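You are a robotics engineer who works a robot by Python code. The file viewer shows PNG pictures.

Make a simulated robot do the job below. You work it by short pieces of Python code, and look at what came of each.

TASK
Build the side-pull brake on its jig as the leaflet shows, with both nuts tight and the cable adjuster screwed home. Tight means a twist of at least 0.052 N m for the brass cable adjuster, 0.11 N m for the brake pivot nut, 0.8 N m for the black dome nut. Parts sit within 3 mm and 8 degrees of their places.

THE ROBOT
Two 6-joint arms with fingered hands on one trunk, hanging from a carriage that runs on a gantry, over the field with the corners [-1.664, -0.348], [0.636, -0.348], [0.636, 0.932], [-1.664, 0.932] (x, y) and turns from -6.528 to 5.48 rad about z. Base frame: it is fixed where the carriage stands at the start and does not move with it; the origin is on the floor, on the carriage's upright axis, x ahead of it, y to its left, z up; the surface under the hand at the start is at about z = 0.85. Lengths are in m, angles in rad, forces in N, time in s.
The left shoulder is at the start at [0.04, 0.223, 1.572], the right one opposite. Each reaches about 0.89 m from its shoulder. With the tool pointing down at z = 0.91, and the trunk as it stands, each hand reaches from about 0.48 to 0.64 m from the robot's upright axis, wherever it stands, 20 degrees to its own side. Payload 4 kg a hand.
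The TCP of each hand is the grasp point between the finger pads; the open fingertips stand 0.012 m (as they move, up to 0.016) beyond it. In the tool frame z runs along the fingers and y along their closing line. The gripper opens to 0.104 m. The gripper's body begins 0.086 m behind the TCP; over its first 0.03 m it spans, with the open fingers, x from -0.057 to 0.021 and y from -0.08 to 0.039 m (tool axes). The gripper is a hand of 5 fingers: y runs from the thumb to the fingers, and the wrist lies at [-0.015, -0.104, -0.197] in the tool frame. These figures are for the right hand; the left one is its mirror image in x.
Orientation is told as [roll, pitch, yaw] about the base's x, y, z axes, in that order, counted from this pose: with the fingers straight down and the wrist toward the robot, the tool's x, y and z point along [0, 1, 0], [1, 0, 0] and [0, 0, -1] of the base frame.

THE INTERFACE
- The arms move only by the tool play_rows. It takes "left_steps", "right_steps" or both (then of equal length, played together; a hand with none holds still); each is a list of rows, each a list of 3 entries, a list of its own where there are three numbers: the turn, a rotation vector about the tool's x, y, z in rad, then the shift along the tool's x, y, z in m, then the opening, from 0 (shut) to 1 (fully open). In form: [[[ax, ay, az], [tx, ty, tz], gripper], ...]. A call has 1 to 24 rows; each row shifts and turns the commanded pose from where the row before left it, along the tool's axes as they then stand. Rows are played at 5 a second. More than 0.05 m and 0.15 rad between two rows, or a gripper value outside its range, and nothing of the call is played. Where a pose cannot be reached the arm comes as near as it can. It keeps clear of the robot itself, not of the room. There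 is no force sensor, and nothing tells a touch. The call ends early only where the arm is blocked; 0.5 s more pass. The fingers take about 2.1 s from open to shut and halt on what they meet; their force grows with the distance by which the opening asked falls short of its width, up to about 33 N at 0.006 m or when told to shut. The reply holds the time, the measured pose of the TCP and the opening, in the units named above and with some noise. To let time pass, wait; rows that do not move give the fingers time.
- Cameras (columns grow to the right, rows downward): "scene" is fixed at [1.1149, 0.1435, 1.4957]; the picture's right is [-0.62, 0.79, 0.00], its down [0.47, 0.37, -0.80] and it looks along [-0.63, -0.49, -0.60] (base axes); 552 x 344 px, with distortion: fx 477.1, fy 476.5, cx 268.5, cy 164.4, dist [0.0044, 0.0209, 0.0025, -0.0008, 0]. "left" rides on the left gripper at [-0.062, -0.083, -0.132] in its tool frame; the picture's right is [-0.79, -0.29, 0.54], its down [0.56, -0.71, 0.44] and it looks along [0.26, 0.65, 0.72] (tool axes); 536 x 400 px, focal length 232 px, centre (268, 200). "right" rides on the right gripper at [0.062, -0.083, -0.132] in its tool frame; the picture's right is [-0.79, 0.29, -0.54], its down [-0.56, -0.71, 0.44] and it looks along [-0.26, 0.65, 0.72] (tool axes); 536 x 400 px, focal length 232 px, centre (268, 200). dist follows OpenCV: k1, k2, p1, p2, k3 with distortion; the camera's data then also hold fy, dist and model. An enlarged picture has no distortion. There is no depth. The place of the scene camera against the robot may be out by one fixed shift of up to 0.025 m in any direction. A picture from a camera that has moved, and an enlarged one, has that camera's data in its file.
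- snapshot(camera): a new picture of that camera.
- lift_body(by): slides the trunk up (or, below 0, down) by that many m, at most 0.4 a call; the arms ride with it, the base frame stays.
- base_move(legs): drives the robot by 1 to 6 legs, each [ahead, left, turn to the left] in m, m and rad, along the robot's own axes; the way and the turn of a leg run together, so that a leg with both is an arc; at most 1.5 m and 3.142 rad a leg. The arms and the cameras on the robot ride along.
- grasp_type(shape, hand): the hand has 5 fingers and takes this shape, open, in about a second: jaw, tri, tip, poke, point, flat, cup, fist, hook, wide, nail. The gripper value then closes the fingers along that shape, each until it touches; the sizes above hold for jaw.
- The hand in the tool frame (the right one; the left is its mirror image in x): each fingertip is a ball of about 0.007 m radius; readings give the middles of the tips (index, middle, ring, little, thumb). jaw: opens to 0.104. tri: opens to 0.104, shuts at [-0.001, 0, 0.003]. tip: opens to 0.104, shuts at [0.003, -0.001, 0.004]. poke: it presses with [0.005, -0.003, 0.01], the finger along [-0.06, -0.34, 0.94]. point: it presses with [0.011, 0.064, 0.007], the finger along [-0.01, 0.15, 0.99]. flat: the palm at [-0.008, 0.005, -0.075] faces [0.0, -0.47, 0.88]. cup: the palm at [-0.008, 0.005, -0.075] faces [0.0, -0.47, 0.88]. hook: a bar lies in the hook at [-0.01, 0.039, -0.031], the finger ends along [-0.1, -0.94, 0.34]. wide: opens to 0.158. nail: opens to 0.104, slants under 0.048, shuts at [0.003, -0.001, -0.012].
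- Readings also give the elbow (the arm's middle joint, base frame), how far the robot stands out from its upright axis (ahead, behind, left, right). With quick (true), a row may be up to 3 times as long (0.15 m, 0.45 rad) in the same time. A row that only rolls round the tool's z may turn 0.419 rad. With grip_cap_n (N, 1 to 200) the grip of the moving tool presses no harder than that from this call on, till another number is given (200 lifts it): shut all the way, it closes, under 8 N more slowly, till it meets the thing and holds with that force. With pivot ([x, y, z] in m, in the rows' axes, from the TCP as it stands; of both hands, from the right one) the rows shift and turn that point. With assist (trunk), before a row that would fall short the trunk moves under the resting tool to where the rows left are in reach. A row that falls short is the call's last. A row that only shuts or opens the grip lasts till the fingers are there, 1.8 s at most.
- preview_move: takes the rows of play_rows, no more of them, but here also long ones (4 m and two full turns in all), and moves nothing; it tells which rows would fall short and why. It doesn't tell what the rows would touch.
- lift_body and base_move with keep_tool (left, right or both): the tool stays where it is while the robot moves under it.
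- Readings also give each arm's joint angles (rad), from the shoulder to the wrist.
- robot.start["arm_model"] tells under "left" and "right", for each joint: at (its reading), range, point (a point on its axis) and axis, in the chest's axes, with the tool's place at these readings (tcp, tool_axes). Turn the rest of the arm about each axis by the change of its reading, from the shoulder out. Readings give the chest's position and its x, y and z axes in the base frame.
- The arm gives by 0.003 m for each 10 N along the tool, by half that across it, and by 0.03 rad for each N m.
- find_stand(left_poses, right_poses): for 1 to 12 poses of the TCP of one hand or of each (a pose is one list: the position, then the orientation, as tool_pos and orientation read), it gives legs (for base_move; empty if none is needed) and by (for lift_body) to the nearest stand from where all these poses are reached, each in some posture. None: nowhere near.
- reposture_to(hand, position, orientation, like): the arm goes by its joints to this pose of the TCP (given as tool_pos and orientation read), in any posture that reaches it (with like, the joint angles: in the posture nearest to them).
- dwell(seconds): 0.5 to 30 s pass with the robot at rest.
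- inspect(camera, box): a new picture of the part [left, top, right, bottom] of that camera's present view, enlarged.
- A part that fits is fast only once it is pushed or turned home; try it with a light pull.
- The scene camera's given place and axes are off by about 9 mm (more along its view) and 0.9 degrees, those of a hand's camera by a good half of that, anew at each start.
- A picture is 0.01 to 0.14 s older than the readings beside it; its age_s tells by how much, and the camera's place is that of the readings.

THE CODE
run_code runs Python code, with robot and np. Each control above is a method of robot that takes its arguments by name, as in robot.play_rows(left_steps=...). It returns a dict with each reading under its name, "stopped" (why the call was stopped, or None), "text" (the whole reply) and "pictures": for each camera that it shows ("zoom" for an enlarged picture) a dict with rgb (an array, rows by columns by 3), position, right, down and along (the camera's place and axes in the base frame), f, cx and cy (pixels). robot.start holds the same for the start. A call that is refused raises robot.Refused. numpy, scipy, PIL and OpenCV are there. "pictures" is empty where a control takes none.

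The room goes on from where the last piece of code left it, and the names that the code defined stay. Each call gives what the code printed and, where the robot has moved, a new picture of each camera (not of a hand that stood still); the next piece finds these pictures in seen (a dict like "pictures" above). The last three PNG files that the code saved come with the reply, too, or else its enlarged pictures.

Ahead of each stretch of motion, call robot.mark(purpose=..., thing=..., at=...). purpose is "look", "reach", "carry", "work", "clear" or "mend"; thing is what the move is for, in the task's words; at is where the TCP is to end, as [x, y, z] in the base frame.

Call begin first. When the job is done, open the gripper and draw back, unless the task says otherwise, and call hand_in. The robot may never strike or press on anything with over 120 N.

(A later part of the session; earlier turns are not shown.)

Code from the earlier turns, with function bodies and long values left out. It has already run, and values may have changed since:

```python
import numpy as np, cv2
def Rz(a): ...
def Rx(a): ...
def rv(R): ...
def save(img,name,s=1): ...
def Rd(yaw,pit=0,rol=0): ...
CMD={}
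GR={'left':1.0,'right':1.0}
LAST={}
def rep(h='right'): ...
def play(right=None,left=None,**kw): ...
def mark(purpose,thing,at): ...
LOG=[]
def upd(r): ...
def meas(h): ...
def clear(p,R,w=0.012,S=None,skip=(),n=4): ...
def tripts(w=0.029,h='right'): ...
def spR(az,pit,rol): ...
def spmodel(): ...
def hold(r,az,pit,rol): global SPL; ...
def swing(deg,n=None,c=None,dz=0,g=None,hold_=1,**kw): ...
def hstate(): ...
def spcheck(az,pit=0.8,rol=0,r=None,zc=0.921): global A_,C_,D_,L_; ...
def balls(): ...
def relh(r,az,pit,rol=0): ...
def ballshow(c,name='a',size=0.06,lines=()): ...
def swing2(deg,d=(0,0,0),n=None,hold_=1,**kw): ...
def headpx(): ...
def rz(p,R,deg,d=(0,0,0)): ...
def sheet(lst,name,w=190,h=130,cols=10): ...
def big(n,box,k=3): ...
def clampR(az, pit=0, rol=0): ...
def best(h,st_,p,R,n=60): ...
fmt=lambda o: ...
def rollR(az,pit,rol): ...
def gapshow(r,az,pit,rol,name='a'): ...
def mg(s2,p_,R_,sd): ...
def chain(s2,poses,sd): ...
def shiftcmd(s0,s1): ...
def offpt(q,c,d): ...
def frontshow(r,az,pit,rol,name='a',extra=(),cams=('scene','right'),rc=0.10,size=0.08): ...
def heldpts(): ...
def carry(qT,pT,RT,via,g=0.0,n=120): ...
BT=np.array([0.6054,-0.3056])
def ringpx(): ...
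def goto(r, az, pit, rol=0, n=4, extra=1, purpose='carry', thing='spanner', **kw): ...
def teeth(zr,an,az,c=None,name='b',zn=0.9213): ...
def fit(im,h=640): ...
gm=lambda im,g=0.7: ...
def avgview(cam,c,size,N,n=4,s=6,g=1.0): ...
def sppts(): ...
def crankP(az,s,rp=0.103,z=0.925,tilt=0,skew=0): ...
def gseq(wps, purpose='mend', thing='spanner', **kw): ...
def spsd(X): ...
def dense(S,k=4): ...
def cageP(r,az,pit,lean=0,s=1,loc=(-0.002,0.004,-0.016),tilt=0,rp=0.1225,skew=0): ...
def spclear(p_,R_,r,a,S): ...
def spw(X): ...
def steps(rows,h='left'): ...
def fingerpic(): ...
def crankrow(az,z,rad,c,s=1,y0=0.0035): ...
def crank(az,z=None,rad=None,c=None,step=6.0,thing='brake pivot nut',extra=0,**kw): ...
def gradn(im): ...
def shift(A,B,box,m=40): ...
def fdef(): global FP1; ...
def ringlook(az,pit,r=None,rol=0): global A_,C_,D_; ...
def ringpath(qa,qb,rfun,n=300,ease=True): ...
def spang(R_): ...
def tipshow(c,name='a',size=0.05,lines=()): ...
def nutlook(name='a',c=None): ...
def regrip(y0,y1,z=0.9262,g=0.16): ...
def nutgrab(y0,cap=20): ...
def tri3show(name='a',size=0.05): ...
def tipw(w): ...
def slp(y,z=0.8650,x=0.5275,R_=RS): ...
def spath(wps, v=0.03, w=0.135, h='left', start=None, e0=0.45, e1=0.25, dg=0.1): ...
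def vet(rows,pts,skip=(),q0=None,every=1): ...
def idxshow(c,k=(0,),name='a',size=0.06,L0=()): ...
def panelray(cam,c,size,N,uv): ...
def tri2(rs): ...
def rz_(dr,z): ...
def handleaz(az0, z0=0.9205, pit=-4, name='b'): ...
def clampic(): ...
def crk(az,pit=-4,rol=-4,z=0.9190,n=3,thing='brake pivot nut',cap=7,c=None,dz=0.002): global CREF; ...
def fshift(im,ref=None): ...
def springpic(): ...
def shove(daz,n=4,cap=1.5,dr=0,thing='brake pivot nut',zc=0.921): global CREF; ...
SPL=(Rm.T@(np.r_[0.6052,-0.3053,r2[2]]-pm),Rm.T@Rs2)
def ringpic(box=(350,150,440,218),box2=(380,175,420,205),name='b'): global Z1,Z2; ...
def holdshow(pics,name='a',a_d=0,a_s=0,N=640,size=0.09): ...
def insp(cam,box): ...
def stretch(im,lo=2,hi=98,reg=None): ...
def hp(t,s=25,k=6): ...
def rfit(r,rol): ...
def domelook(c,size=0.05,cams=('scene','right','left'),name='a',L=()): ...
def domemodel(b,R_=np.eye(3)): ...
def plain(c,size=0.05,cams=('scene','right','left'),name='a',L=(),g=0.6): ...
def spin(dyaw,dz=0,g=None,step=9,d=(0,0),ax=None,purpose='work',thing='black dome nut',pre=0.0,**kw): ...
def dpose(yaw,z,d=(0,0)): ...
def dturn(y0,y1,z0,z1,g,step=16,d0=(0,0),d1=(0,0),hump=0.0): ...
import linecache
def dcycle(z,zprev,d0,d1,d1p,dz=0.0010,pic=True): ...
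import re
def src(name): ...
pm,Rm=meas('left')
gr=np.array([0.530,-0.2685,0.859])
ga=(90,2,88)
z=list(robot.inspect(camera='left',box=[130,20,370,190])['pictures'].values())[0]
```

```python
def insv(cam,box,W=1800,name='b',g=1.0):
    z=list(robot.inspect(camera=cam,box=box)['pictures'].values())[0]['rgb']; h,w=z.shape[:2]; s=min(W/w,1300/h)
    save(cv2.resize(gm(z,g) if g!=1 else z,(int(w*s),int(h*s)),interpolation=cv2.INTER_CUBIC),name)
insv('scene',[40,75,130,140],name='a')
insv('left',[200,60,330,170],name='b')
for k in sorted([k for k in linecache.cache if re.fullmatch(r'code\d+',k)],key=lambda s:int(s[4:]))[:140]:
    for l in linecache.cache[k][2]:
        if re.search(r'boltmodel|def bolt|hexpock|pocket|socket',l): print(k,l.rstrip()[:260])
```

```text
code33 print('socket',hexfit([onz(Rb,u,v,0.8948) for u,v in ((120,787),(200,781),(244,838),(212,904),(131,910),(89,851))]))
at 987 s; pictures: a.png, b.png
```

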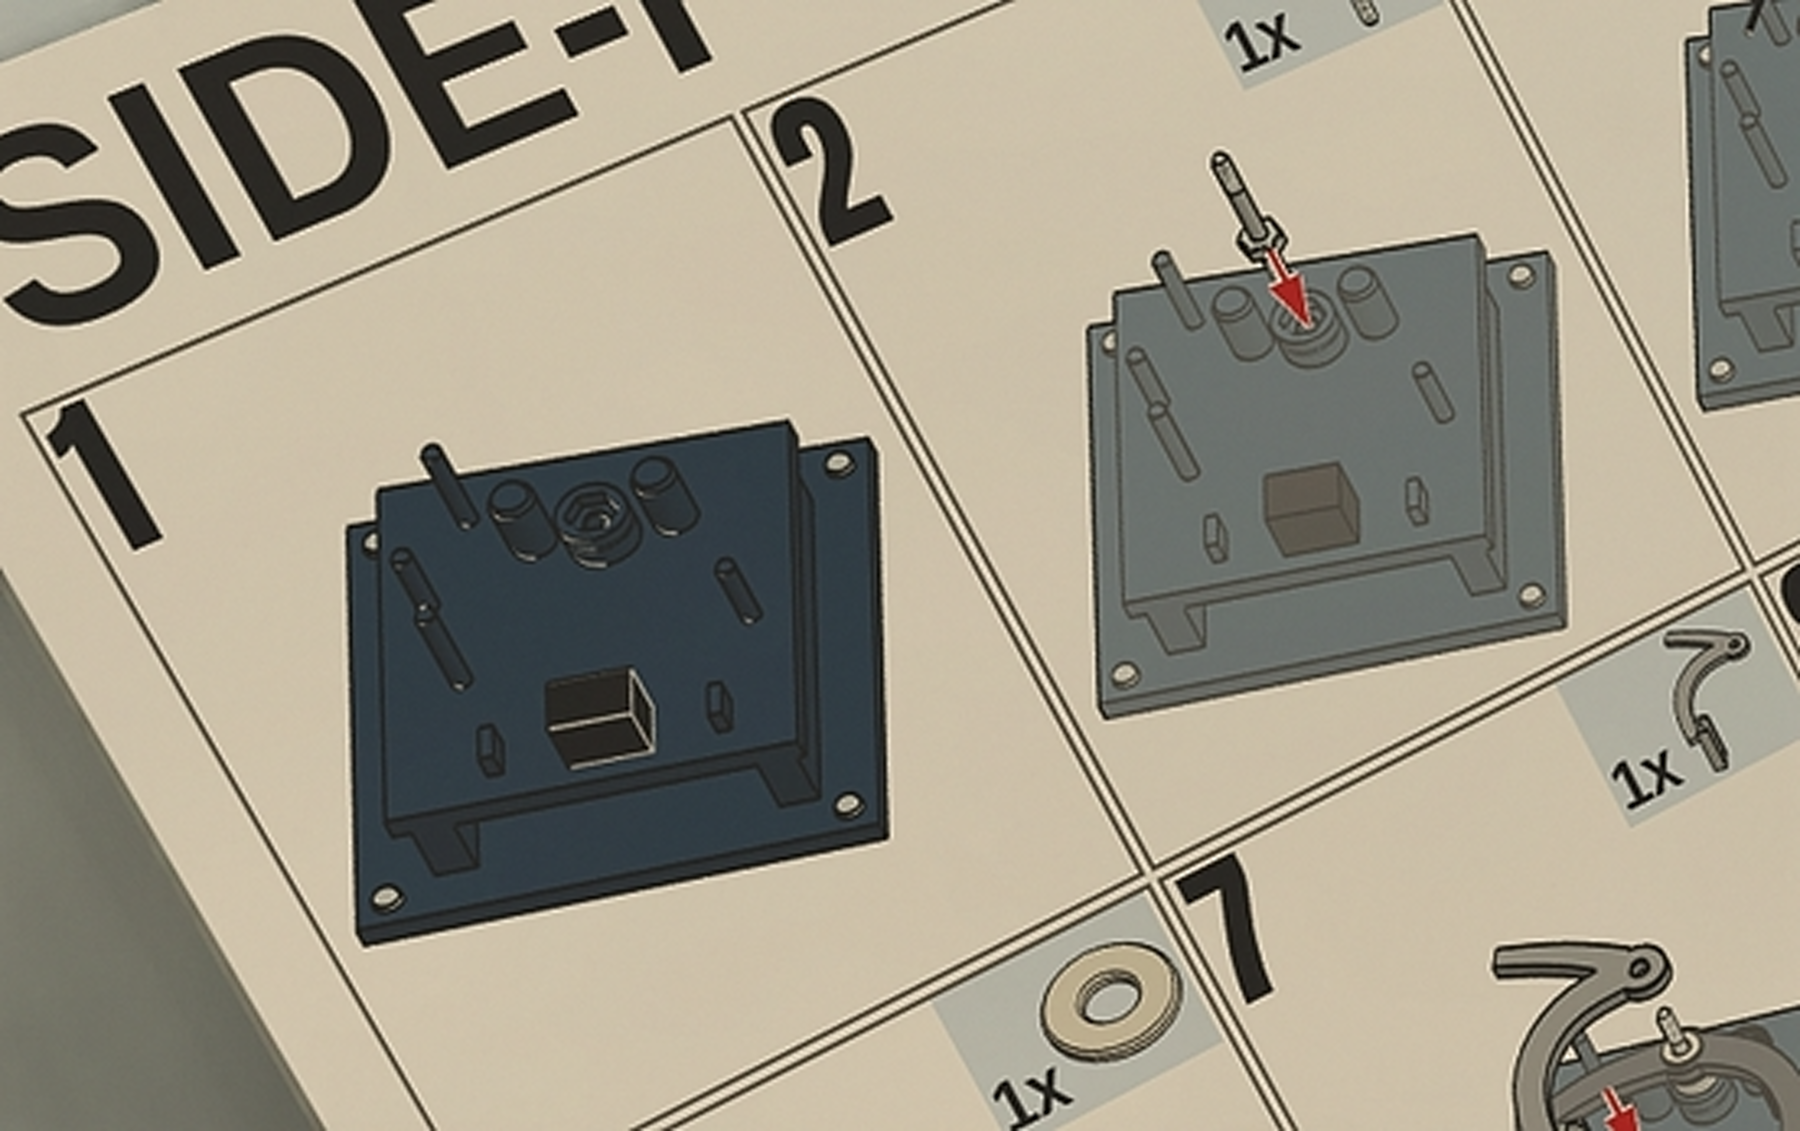

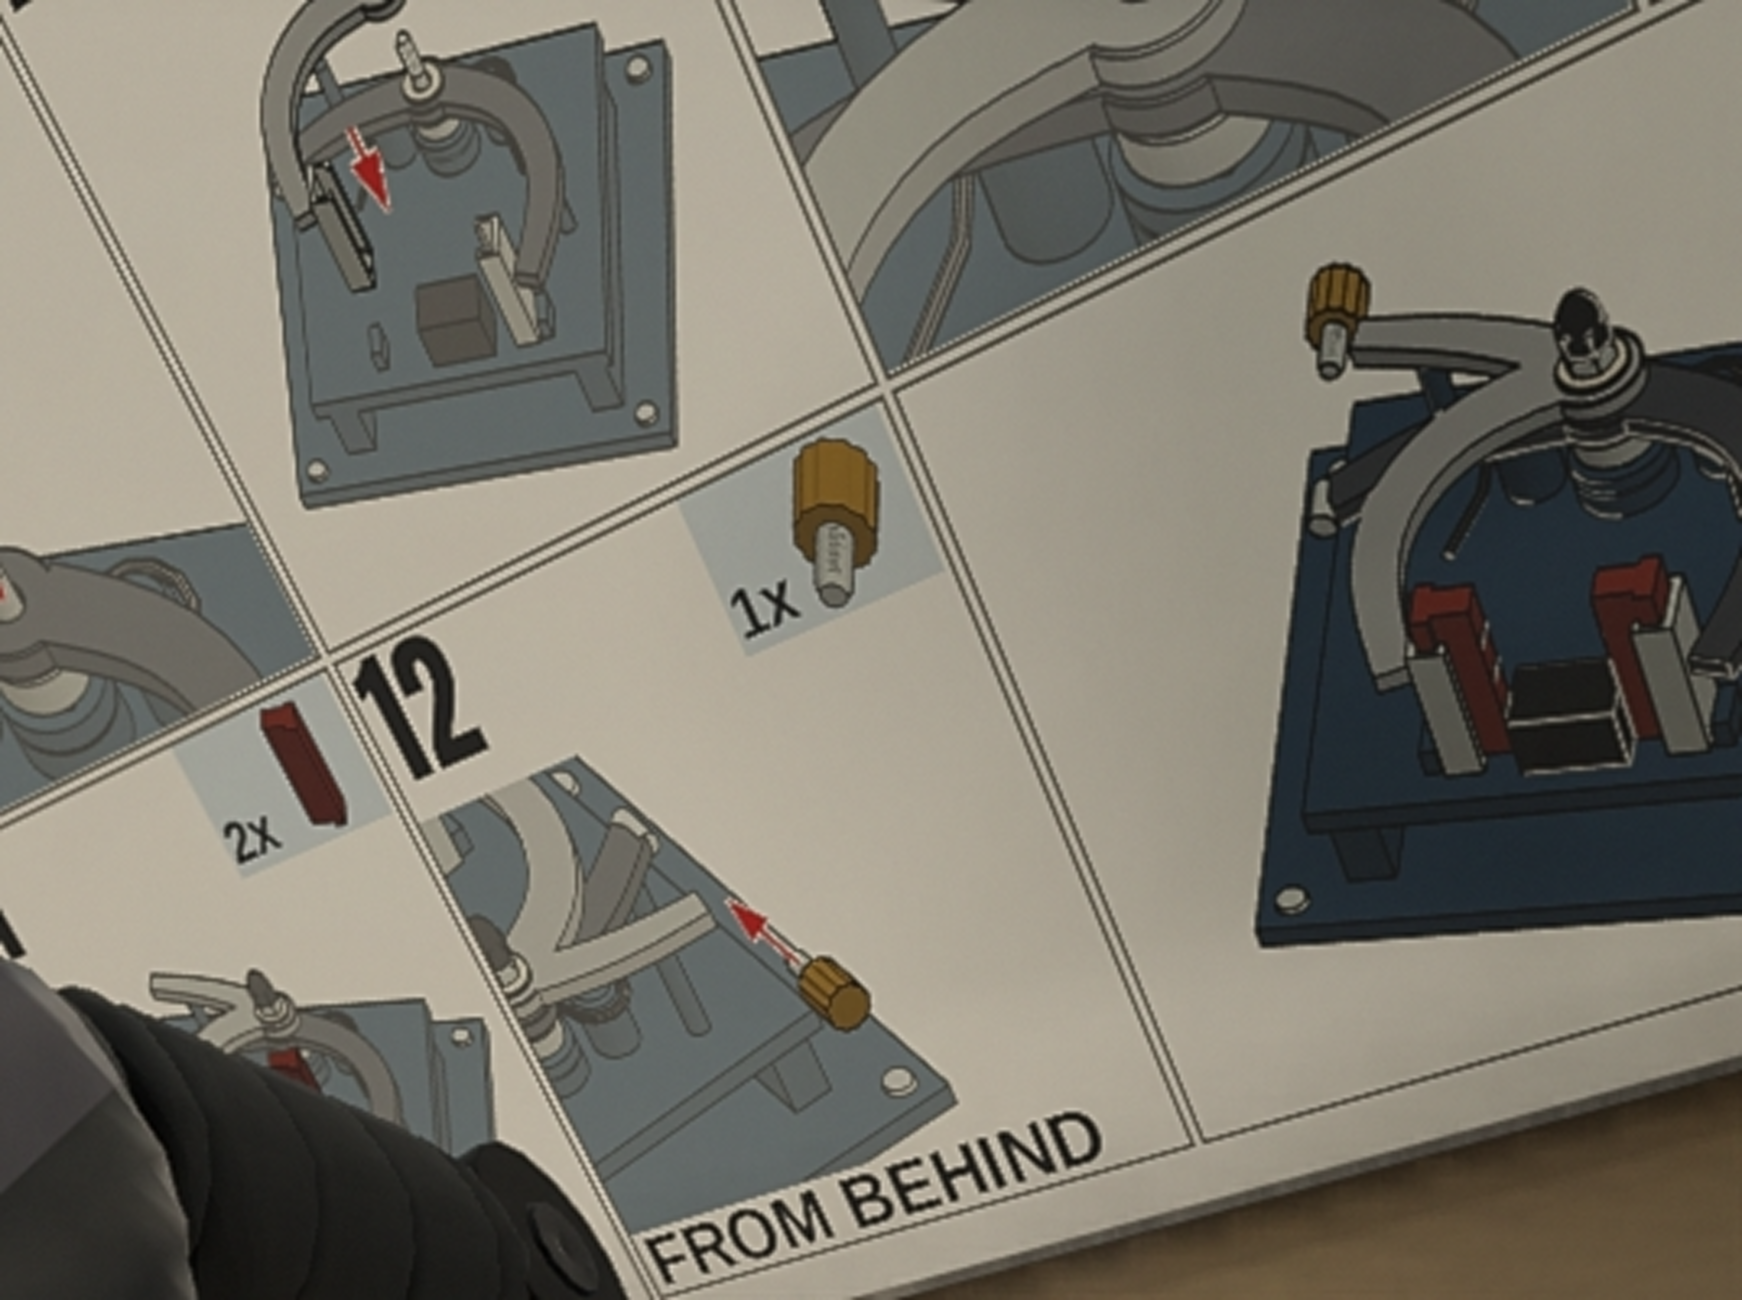

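```python
ims=[]
for box in ([306,72,330,100],[226,122,250,150]):
    Z=[list(robot.inspect(camera='left',box=box)['pictures'].values())[0]['rgb'].astype(float) for _ in range(3)]
    ims.append(cv2.resize(gm(np.mean(Z,0).astype(np.uint8),0.55),(900,1050),interpolation=cv2.INTER_CUBIC))
save(np.hstack(ims),'a')
insv('scene',[160,115,215,180],name='b',g=0.7)
```

```text
at 987 s; pictures: a.png, b.png
```

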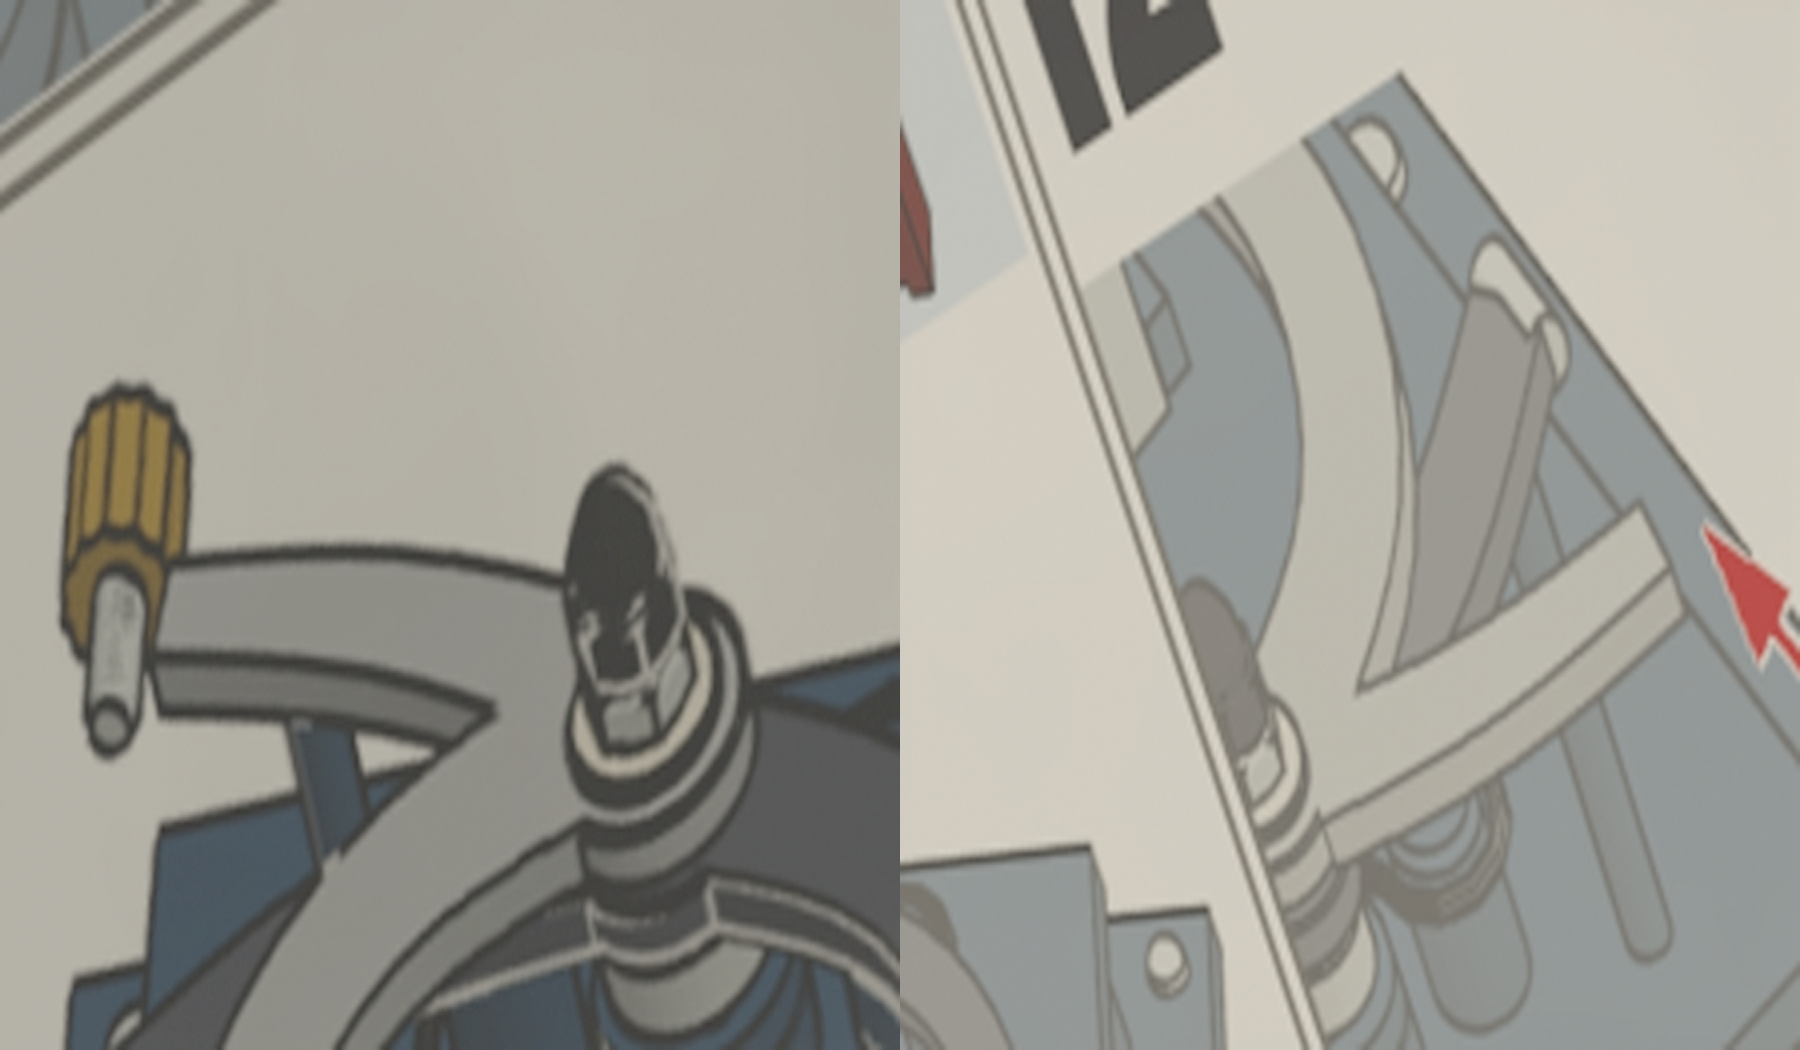

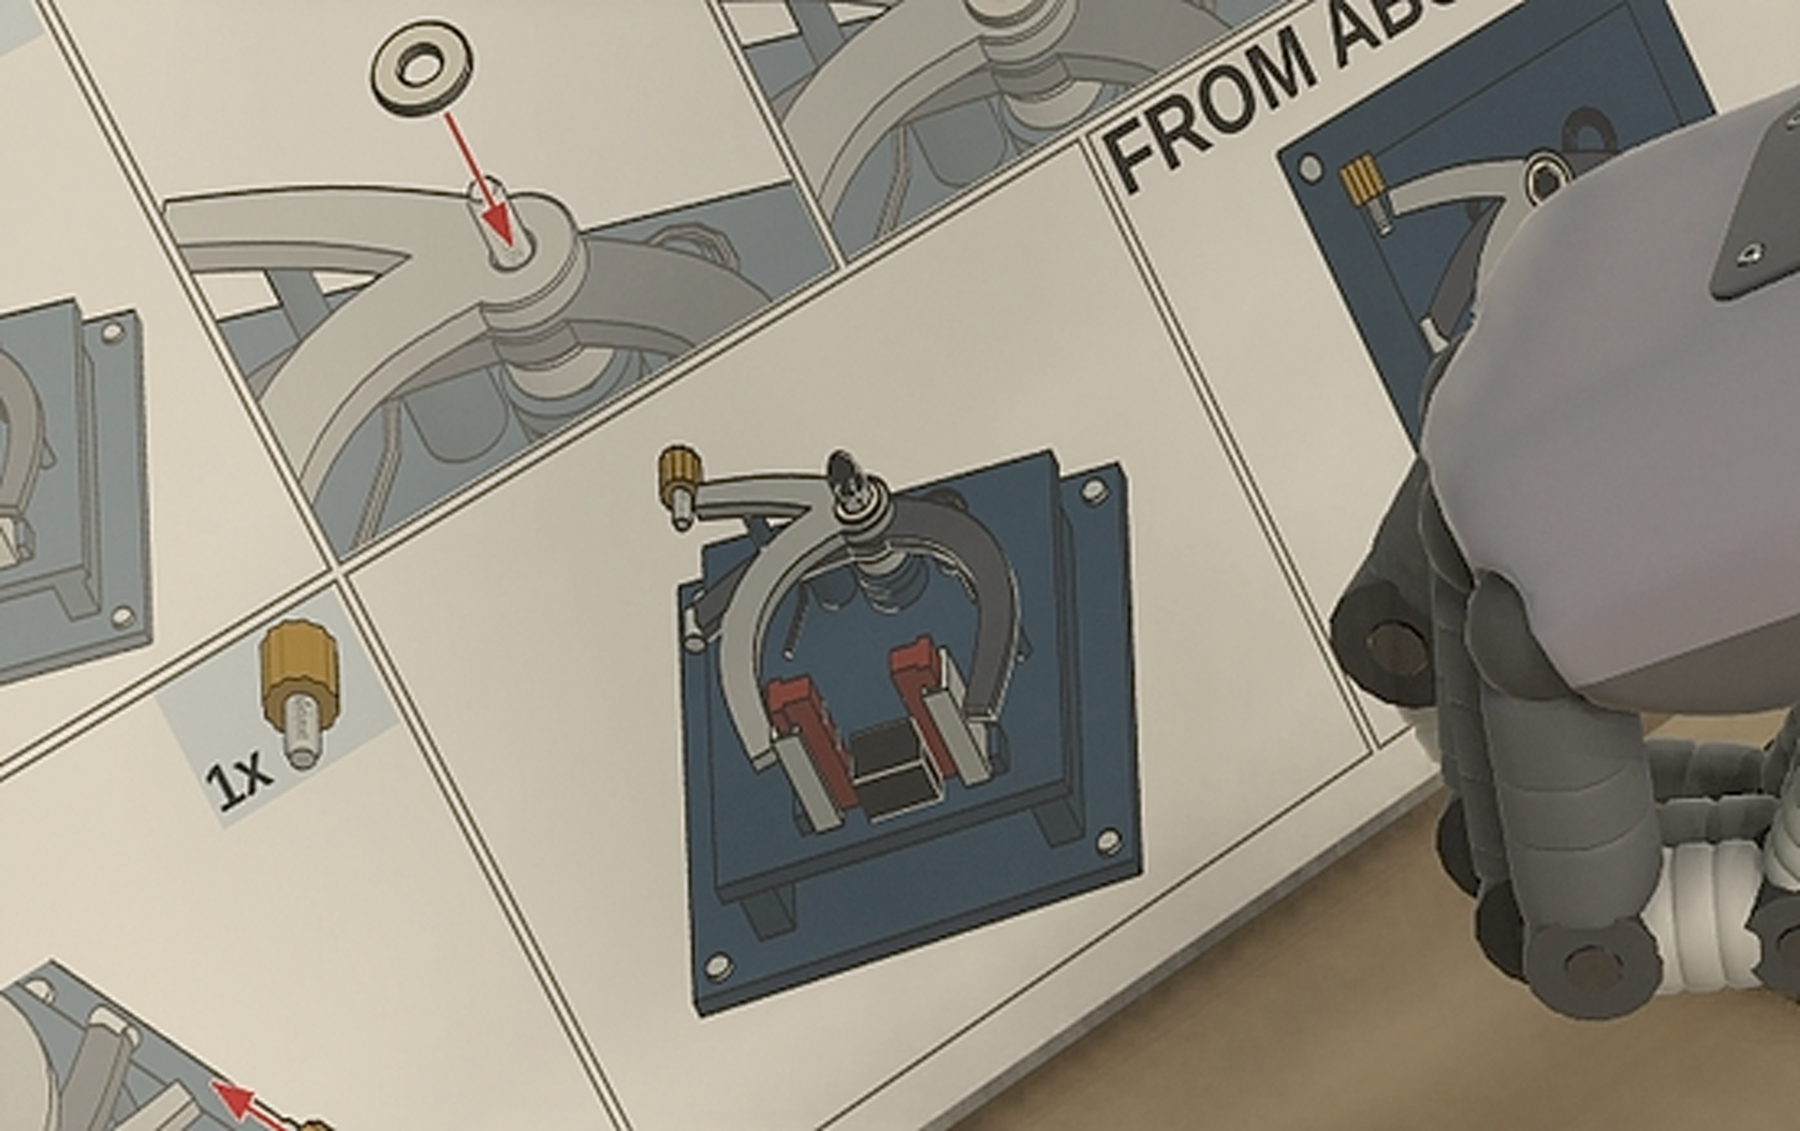

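```python
p,R=CMD['left']; CMD['left']=(p+np.array([0.0008,0.0003,0.0028]),Rz(np.radians(-0.8))@R)
RC=Rx(np.radians(-2.5))@Rd(0,-12); pC=np.array([0.5283,-0.1712,0.8525])
rows=spath([(np.array([0.570,-0.245,0.952]),Rd(-32,-2),0.6),(np.array([0.513,-0.173,0.915]),Rd(0,-6),0.9)],v=0.03)
vet(rows,lambda g:tripts(max(g,0.25)*0.1,'left'),skip=('spanner','dome','nut'))
print(clear(rows[-1][0],rows[-1][1],S=tripts(0.104,'left'),skip=('spanner',),n=2))
```

```text
10 rows, step [0.024 0.134] min margin 0.02 q end [-0.17 -0.16  1.6  -0.89 -1.6   1.81]
  clear [(13.1, 'bolt'), (11.9, 'bolt'), (15.1, 'bolt'), (25.2, 'bolt'), (28.0, 'holderR'), (17.8, 'holderR'), (8.2, 'holderR'), (12.1, 'holderR'), (24.2, 'darkarm'), (29.3, 'darkarm')]
[(28.3, 'darkarm', 0), (29.2, 'holderR', 1)]
at 987 s; pictures: none, as the robot has not moved
```

```python
rows=spath([(np.array([0.572,-0.245,0.957]),Rd(-32,-2),0.55),(np.array([0.523,-0.171,0.915]),Rd(0,-8),0.8)],v=0.03)
vet(rows,lambda g:tripts(max(g,0.25)*0.1,'left'),skip=('spanner','dome','nut'))
print(clear(rows[-1][0],rows[-1][1],S=tripts(0.104,'left'),skip=('spanner',),n=2))
mark('reach','spanner',rows[-1][0]); play(left=rows,grip_cap_n=7)
upd(robot.grasp_type(shape='tri',hand='left')); GR['left']=1.0
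rows=spath([(pC+[-0.004,0.001,0.032],RC,0.45),(pC+[0,0.0005,0.009],RC,0.25),(pC+[0,0,0.001],RC,0.23)],v=0.018)
vet(rows,lambda g:tripts(g*0.1,'left'),skip=('spanner',)); rep('left')
```

```text
10 rows, step [0.023 0.135] min margin 0.03 q end [-0.18 -0.14  1.59 -0.91 -1.6   1.82]
  clear [(14.0, 'bolt'), (15.2, 'bolt'), (19.8, 'bolt'), (29.9, 'bolt'), (31.6, 'holderR'), (21.7, 'holderR'), (11.9, 'holderR'), (15.3, 'holderR'), (26.8, 'holderR'), (31.5, 'darkarm')]
[(31.3, 'holderR', 1), (31.9, 'darkarm', 0)]
left t=989.8 pos [ 0.5247 -0.1688  0.9186] rpy [-0. -8.  0.] w 0.0755 err mm [1.7 2.2 3.6] deg [-0.    0.    0.04] q [-0.18 -0.14  1.61 -0.91 -1.6   1.82] zc 1.474
11 rows, step [0.01  0.016] min margin 0.02 q end [-0.15 -0.13  1.31 -0.98 -1.45  2.06]
  clear [(31.5, 'darkarm'), (31.4, 'darkarm'), (31.4, 'darkarm'), (32.0, 'darkarm'), (30.7, 'plate'), (25.2, 'table'), (19.5, 'table'), (13.3, 'table'), (6.7, 'table'), (1.9, 'table'), (-1.6, 'table')]
left t=990.8 pos [ 0.5248 -0.1689  0.9186] rpy [-0.  -7.9  0. ] w 0.0963 err mm [1.8 2.1 3.6] deg [-0.    0.06  0.02] q [-0.18 -0.14  1.61 -0.91 -1.6   1.82] zc 1.474
at 991 s; pictures: scene, left
```

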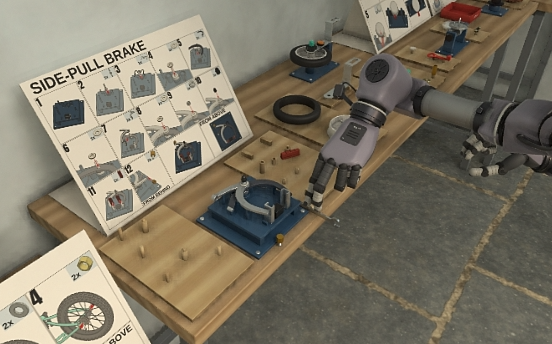

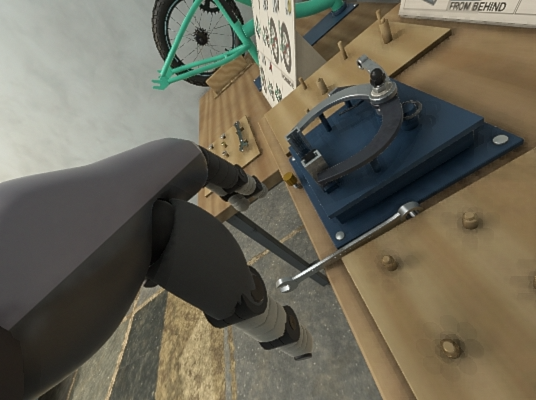

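```python
pC=np.array([0.5292,-0.1712,0.8530])
rows=spath([(pC+[-0.004,0.001,0.032],RC,0.45),(pC+[0,0.0005,0.009],RC,0.25),(pC,RC,0.23)],v=0.018)
mark('reach','spanner',pC); play(left=rows,grip_cap_n=7)
gr=np.array([0.530,-0.2695,0.8585]); ga=(90,2.3,88)
frontshow(gr,*ga,name='a',rc=0.10,size=0.06,extra=balls()); relh(gr,*ga)
```

```text
left t=993.6 pos [ 0.5326 -0.1693  0.8571] rpy [ -2.8 -11.9   0.5] w 0.0235 err mm [3.4 1.9 4.1] deg [-0.19  0.1  -0.02] q [-0.16 -0.12  1.34 -0.97 -1.45  2.05] zc 1.474
idx,mid,thumb in spanner frame (mm)
 [[ 93.2   2.   22.6]
 [110.8   2.   22. ]
 [100.4  -3.9 -17.6]] 0.0235
at 994 s; pictures: scene, left, a.png
```

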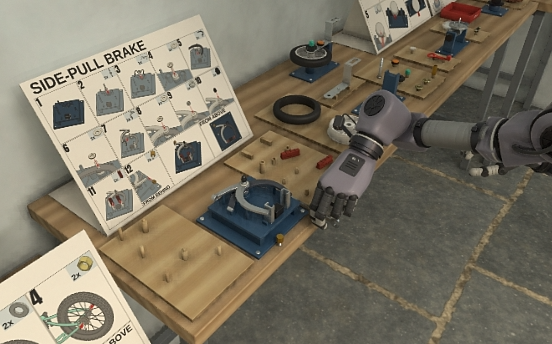

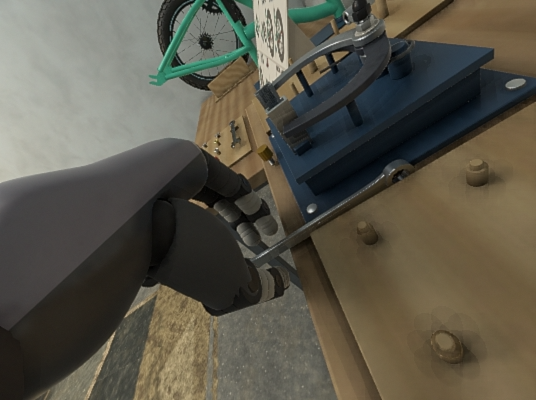

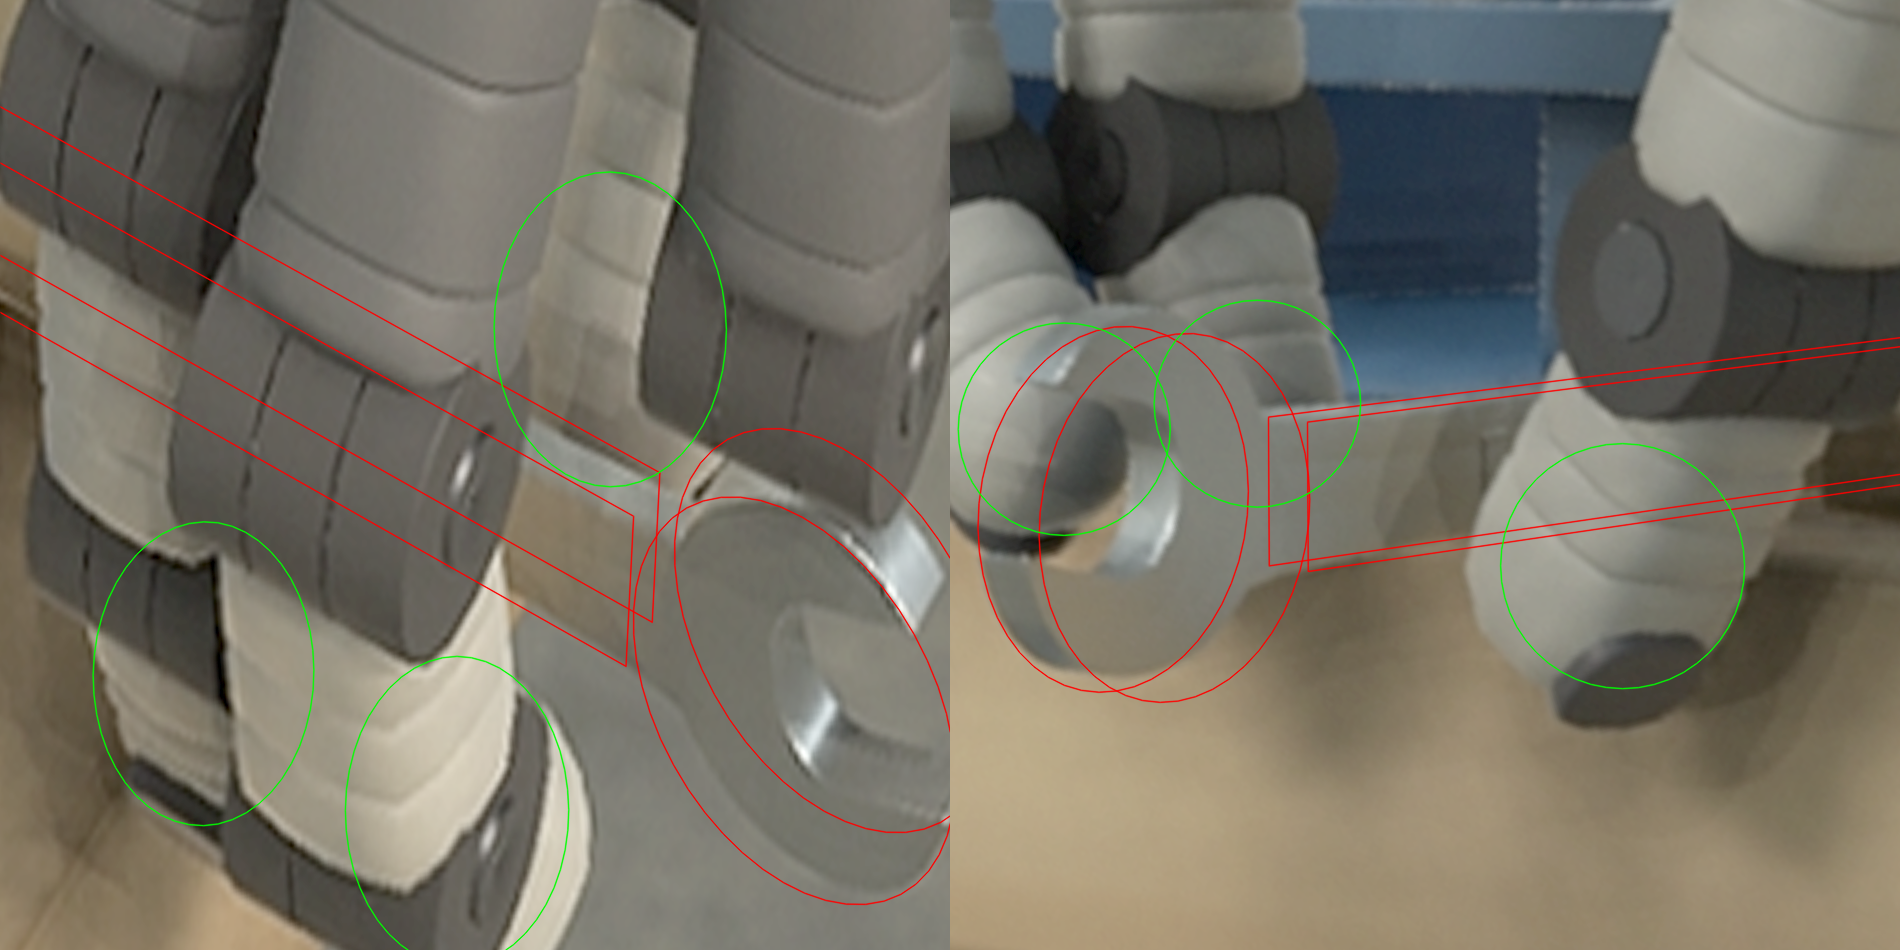

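```python
pC=pC+[-0.0008,0,0]
play(left=[(pC,RC,0.0)]*6,grip_cap_n=7)
print([LAST['left_fingertips'][i] for i in (0,1,4)])
gr=np.array([0.5295,-0.2695,0.8590]); ga=(90,2.3,84); hold(gr,*ga); relh(gr,*ga)
frontshow(gr,*ga,name='b',rc=0.10,size=0.06,extra=balls())
mark('carry','spanner',pC+[0,0,0.045])
play(left=[(pC+[0,0,z_],RC,0.0) for z_ in (0.005,0.014,0.026,0.038,0.045)],grip_cap_n=7)
print([LAST['left_fingertips'][i] for i in (0,1,4)])
pm,Rm=meas('left'); r_=pm+Rm@SPL[0]; a_=spang(Rm); print(r_,a_)
frontshow(r_,*a_,name='a',rc=0.06,size=0.15,extra=balls())
```

```text
left t=995.7 pos [ 0.5306 -0.1689  0.8565] rpy [ -2.6 -11.8   0.4] w 0.001 err mm [2.2 2.3 3.5] deg [-0.09  0.14 -0.14] q [-0.16 -0.12  1.33 -0.97 -1.45  2.05] zc 1.474
[[-0.0049, 0.0045, 0.0039], [0.01, 0.0061, 0.0026], [0.0003, -0.0098, 0.0019]]
idx,mid,thumb in spanner frame (mm)
 [[ 95.7  -2.    6.2]
 [110.6  -0.6   7.7]
 [101.   -1.5  -8.3]] 0.001
left t=997.0 pos [ 0.5298 -0.1692  0.9011] rpy [ -2.7 -11.8   0.4] w 0.0007 err mm [1.4 2.  3.1] deg [-0.12  0.22 -0.14] q [-0.19 -0.14  1.51 -0.98 -1.53  1.93] zc 1.474
[[-0.0049, 0.0045, 0.0039], [0.01, 0.0061, 0.0026], [0.0003, -0.0098, 0.0019]]
[ 0.5287 -0.2699  0.9036] [90.   2.3 84.1]
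at 997 s; pictures: scene, left, b.png, a.png
```

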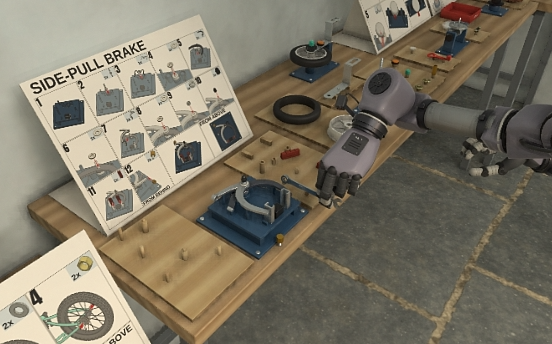

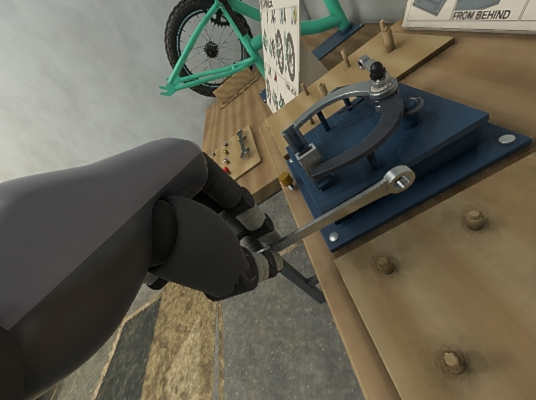

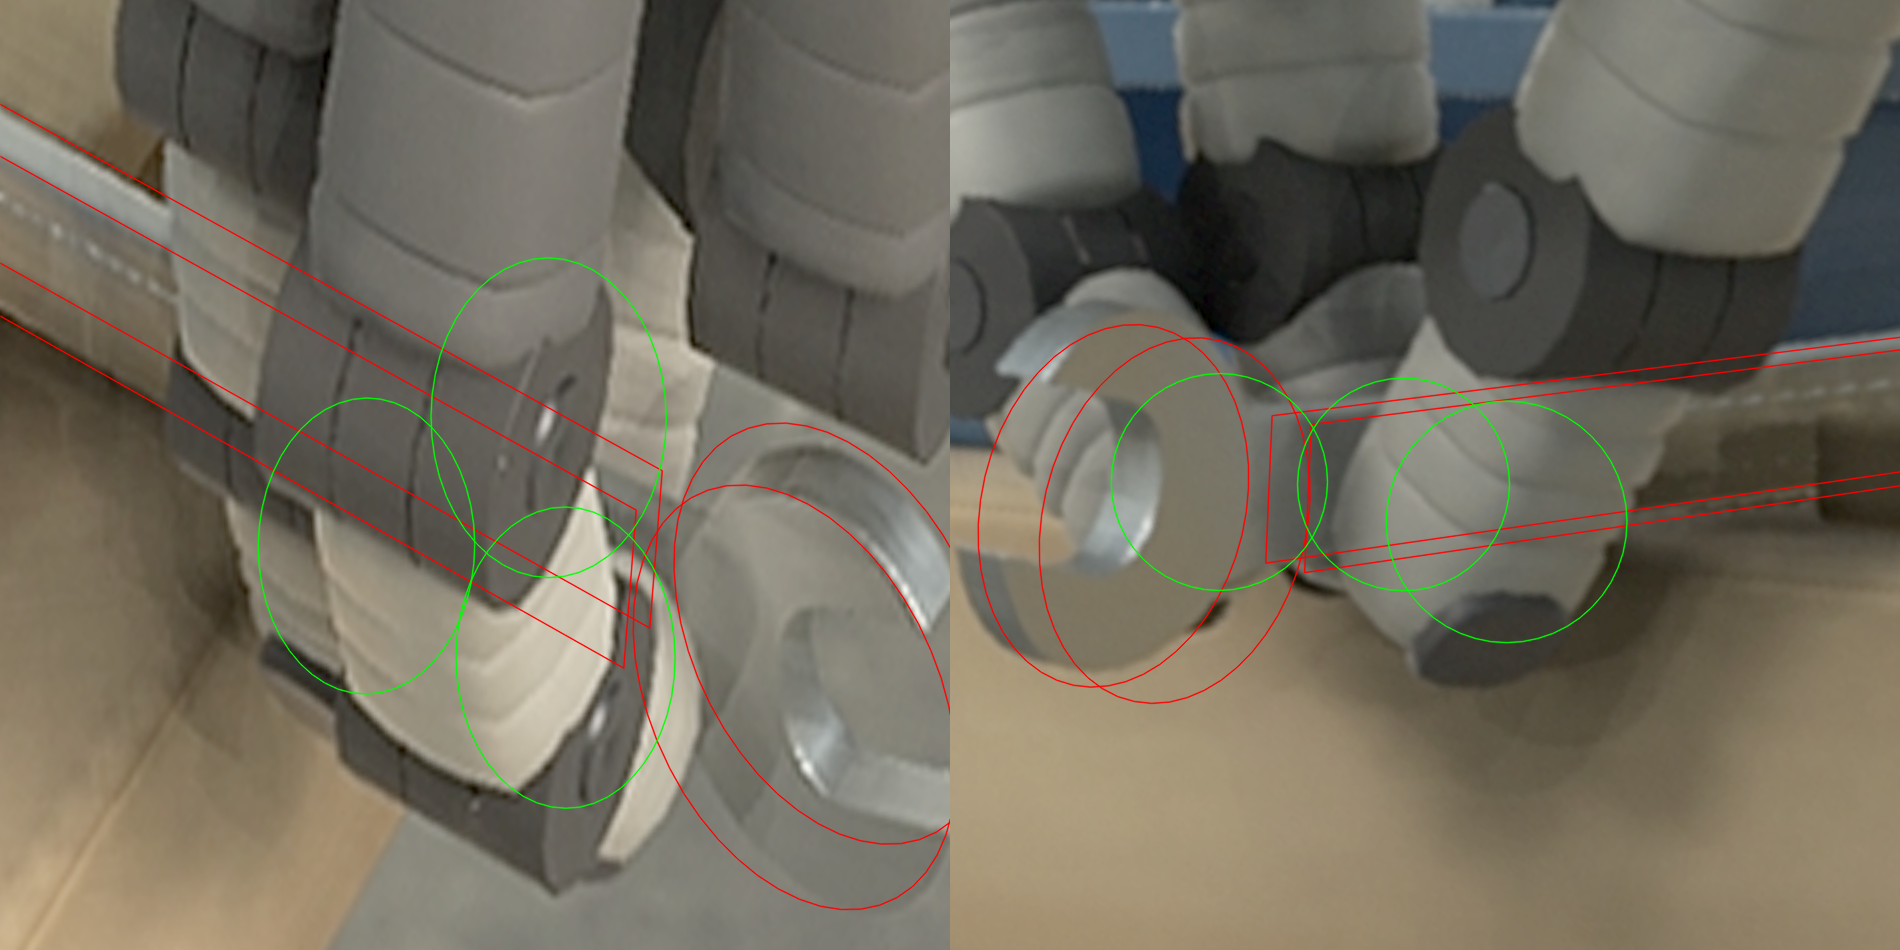

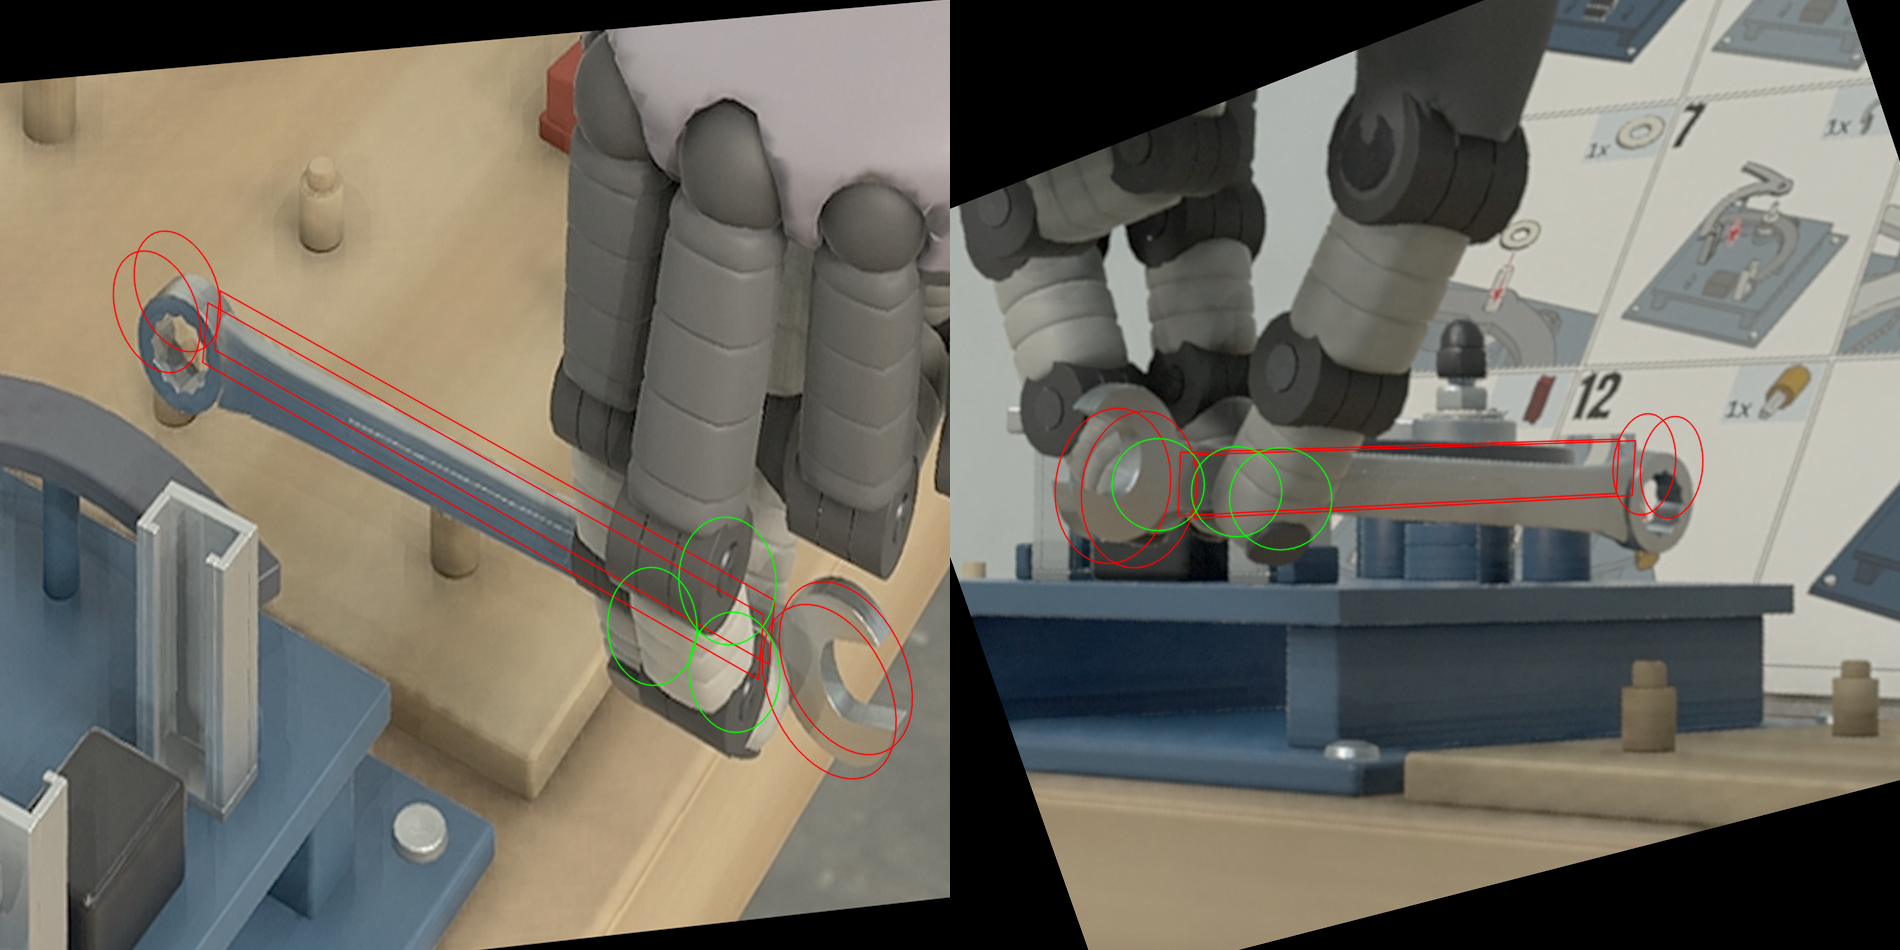

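```python
src('fixby'); src('zat'); src('camRt'); src('teeth'); src('spshow'); src('heldpts'); src('ringpic'); src('rfit')
plain(np.r_[BT,0.926],0.03,cams=('scene','right','left'),name='b')
c=r_+spR(*a_)[:,0]*0.06
X1,e1=tri2([panelray('scene',c,0.15,950,(185,345)),panelray('right',c,0.15,950,(708,503))])
X2,e2=tri2([panelray('scene',c,0.15,950,(850,672)),panelray('right',c,0.15,950,(168,470))])
d=X2-X1; print(X1.round(4),e1,X2.round(4),e2,np.linalg.norm(d)); az=np.degrees(np.arctan2(d[1],d[0])); pit=-np.degrees(np.arcsin(d[2]/np.linalg.norm(d))); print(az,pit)
frontshow(X1,az,pit,86,name='a',rc=0.0,size=0.04,cams=('scene','right','left'))
```

```text
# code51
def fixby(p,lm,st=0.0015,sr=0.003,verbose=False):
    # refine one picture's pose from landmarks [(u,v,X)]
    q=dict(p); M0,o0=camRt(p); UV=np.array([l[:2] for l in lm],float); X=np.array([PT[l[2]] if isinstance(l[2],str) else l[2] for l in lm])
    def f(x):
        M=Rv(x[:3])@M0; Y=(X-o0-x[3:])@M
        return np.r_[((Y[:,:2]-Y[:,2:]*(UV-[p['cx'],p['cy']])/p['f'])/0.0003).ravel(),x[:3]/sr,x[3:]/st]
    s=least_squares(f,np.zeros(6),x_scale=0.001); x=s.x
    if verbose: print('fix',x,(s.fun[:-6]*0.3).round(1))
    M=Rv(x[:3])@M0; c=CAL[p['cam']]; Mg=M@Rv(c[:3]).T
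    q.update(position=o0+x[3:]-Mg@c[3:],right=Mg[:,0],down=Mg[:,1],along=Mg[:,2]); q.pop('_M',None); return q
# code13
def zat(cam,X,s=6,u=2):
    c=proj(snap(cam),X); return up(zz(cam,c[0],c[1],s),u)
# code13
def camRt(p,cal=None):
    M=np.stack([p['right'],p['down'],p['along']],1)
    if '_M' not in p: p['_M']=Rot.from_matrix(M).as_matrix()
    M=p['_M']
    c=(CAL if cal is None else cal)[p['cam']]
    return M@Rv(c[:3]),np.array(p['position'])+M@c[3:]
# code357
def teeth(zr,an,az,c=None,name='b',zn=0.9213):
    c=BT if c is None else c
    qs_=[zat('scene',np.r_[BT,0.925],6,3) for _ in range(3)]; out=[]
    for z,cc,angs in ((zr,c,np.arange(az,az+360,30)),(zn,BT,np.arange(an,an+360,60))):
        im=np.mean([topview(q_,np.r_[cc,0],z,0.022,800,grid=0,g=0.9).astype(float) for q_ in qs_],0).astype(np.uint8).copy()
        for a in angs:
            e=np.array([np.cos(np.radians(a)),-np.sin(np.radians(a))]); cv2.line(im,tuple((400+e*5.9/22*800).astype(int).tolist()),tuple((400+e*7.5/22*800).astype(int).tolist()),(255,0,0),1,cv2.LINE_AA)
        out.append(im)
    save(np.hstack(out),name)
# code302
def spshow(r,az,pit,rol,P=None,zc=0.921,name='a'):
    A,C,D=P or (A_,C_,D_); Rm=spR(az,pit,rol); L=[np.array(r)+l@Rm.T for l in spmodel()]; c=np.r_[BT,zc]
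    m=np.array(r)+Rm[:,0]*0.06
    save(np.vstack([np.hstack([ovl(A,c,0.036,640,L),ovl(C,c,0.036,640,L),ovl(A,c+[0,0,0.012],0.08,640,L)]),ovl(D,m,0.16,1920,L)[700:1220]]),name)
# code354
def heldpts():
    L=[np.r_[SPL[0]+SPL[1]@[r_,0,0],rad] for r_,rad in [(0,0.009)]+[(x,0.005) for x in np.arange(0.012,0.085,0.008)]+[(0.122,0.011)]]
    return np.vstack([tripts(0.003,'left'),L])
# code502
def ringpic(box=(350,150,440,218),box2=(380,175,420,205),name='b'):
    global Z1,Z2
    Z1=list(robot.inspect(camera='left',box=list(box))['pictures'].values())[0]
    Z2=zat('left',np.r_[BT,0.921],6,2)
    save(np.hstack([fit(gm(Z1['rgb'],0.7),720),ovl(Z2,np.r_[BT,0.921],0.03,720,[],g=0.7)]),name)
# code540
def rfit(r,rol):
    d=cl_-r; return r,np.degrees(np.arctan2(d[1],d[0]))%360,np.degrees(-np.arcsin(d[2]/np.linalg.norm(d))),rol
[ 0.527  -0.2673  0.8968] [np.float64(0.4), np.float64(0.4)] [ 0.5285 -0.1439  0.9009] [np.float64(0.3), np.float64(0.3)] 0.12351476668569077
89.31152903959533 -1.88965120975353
at 997 s; pictures: b.png, a.png
```

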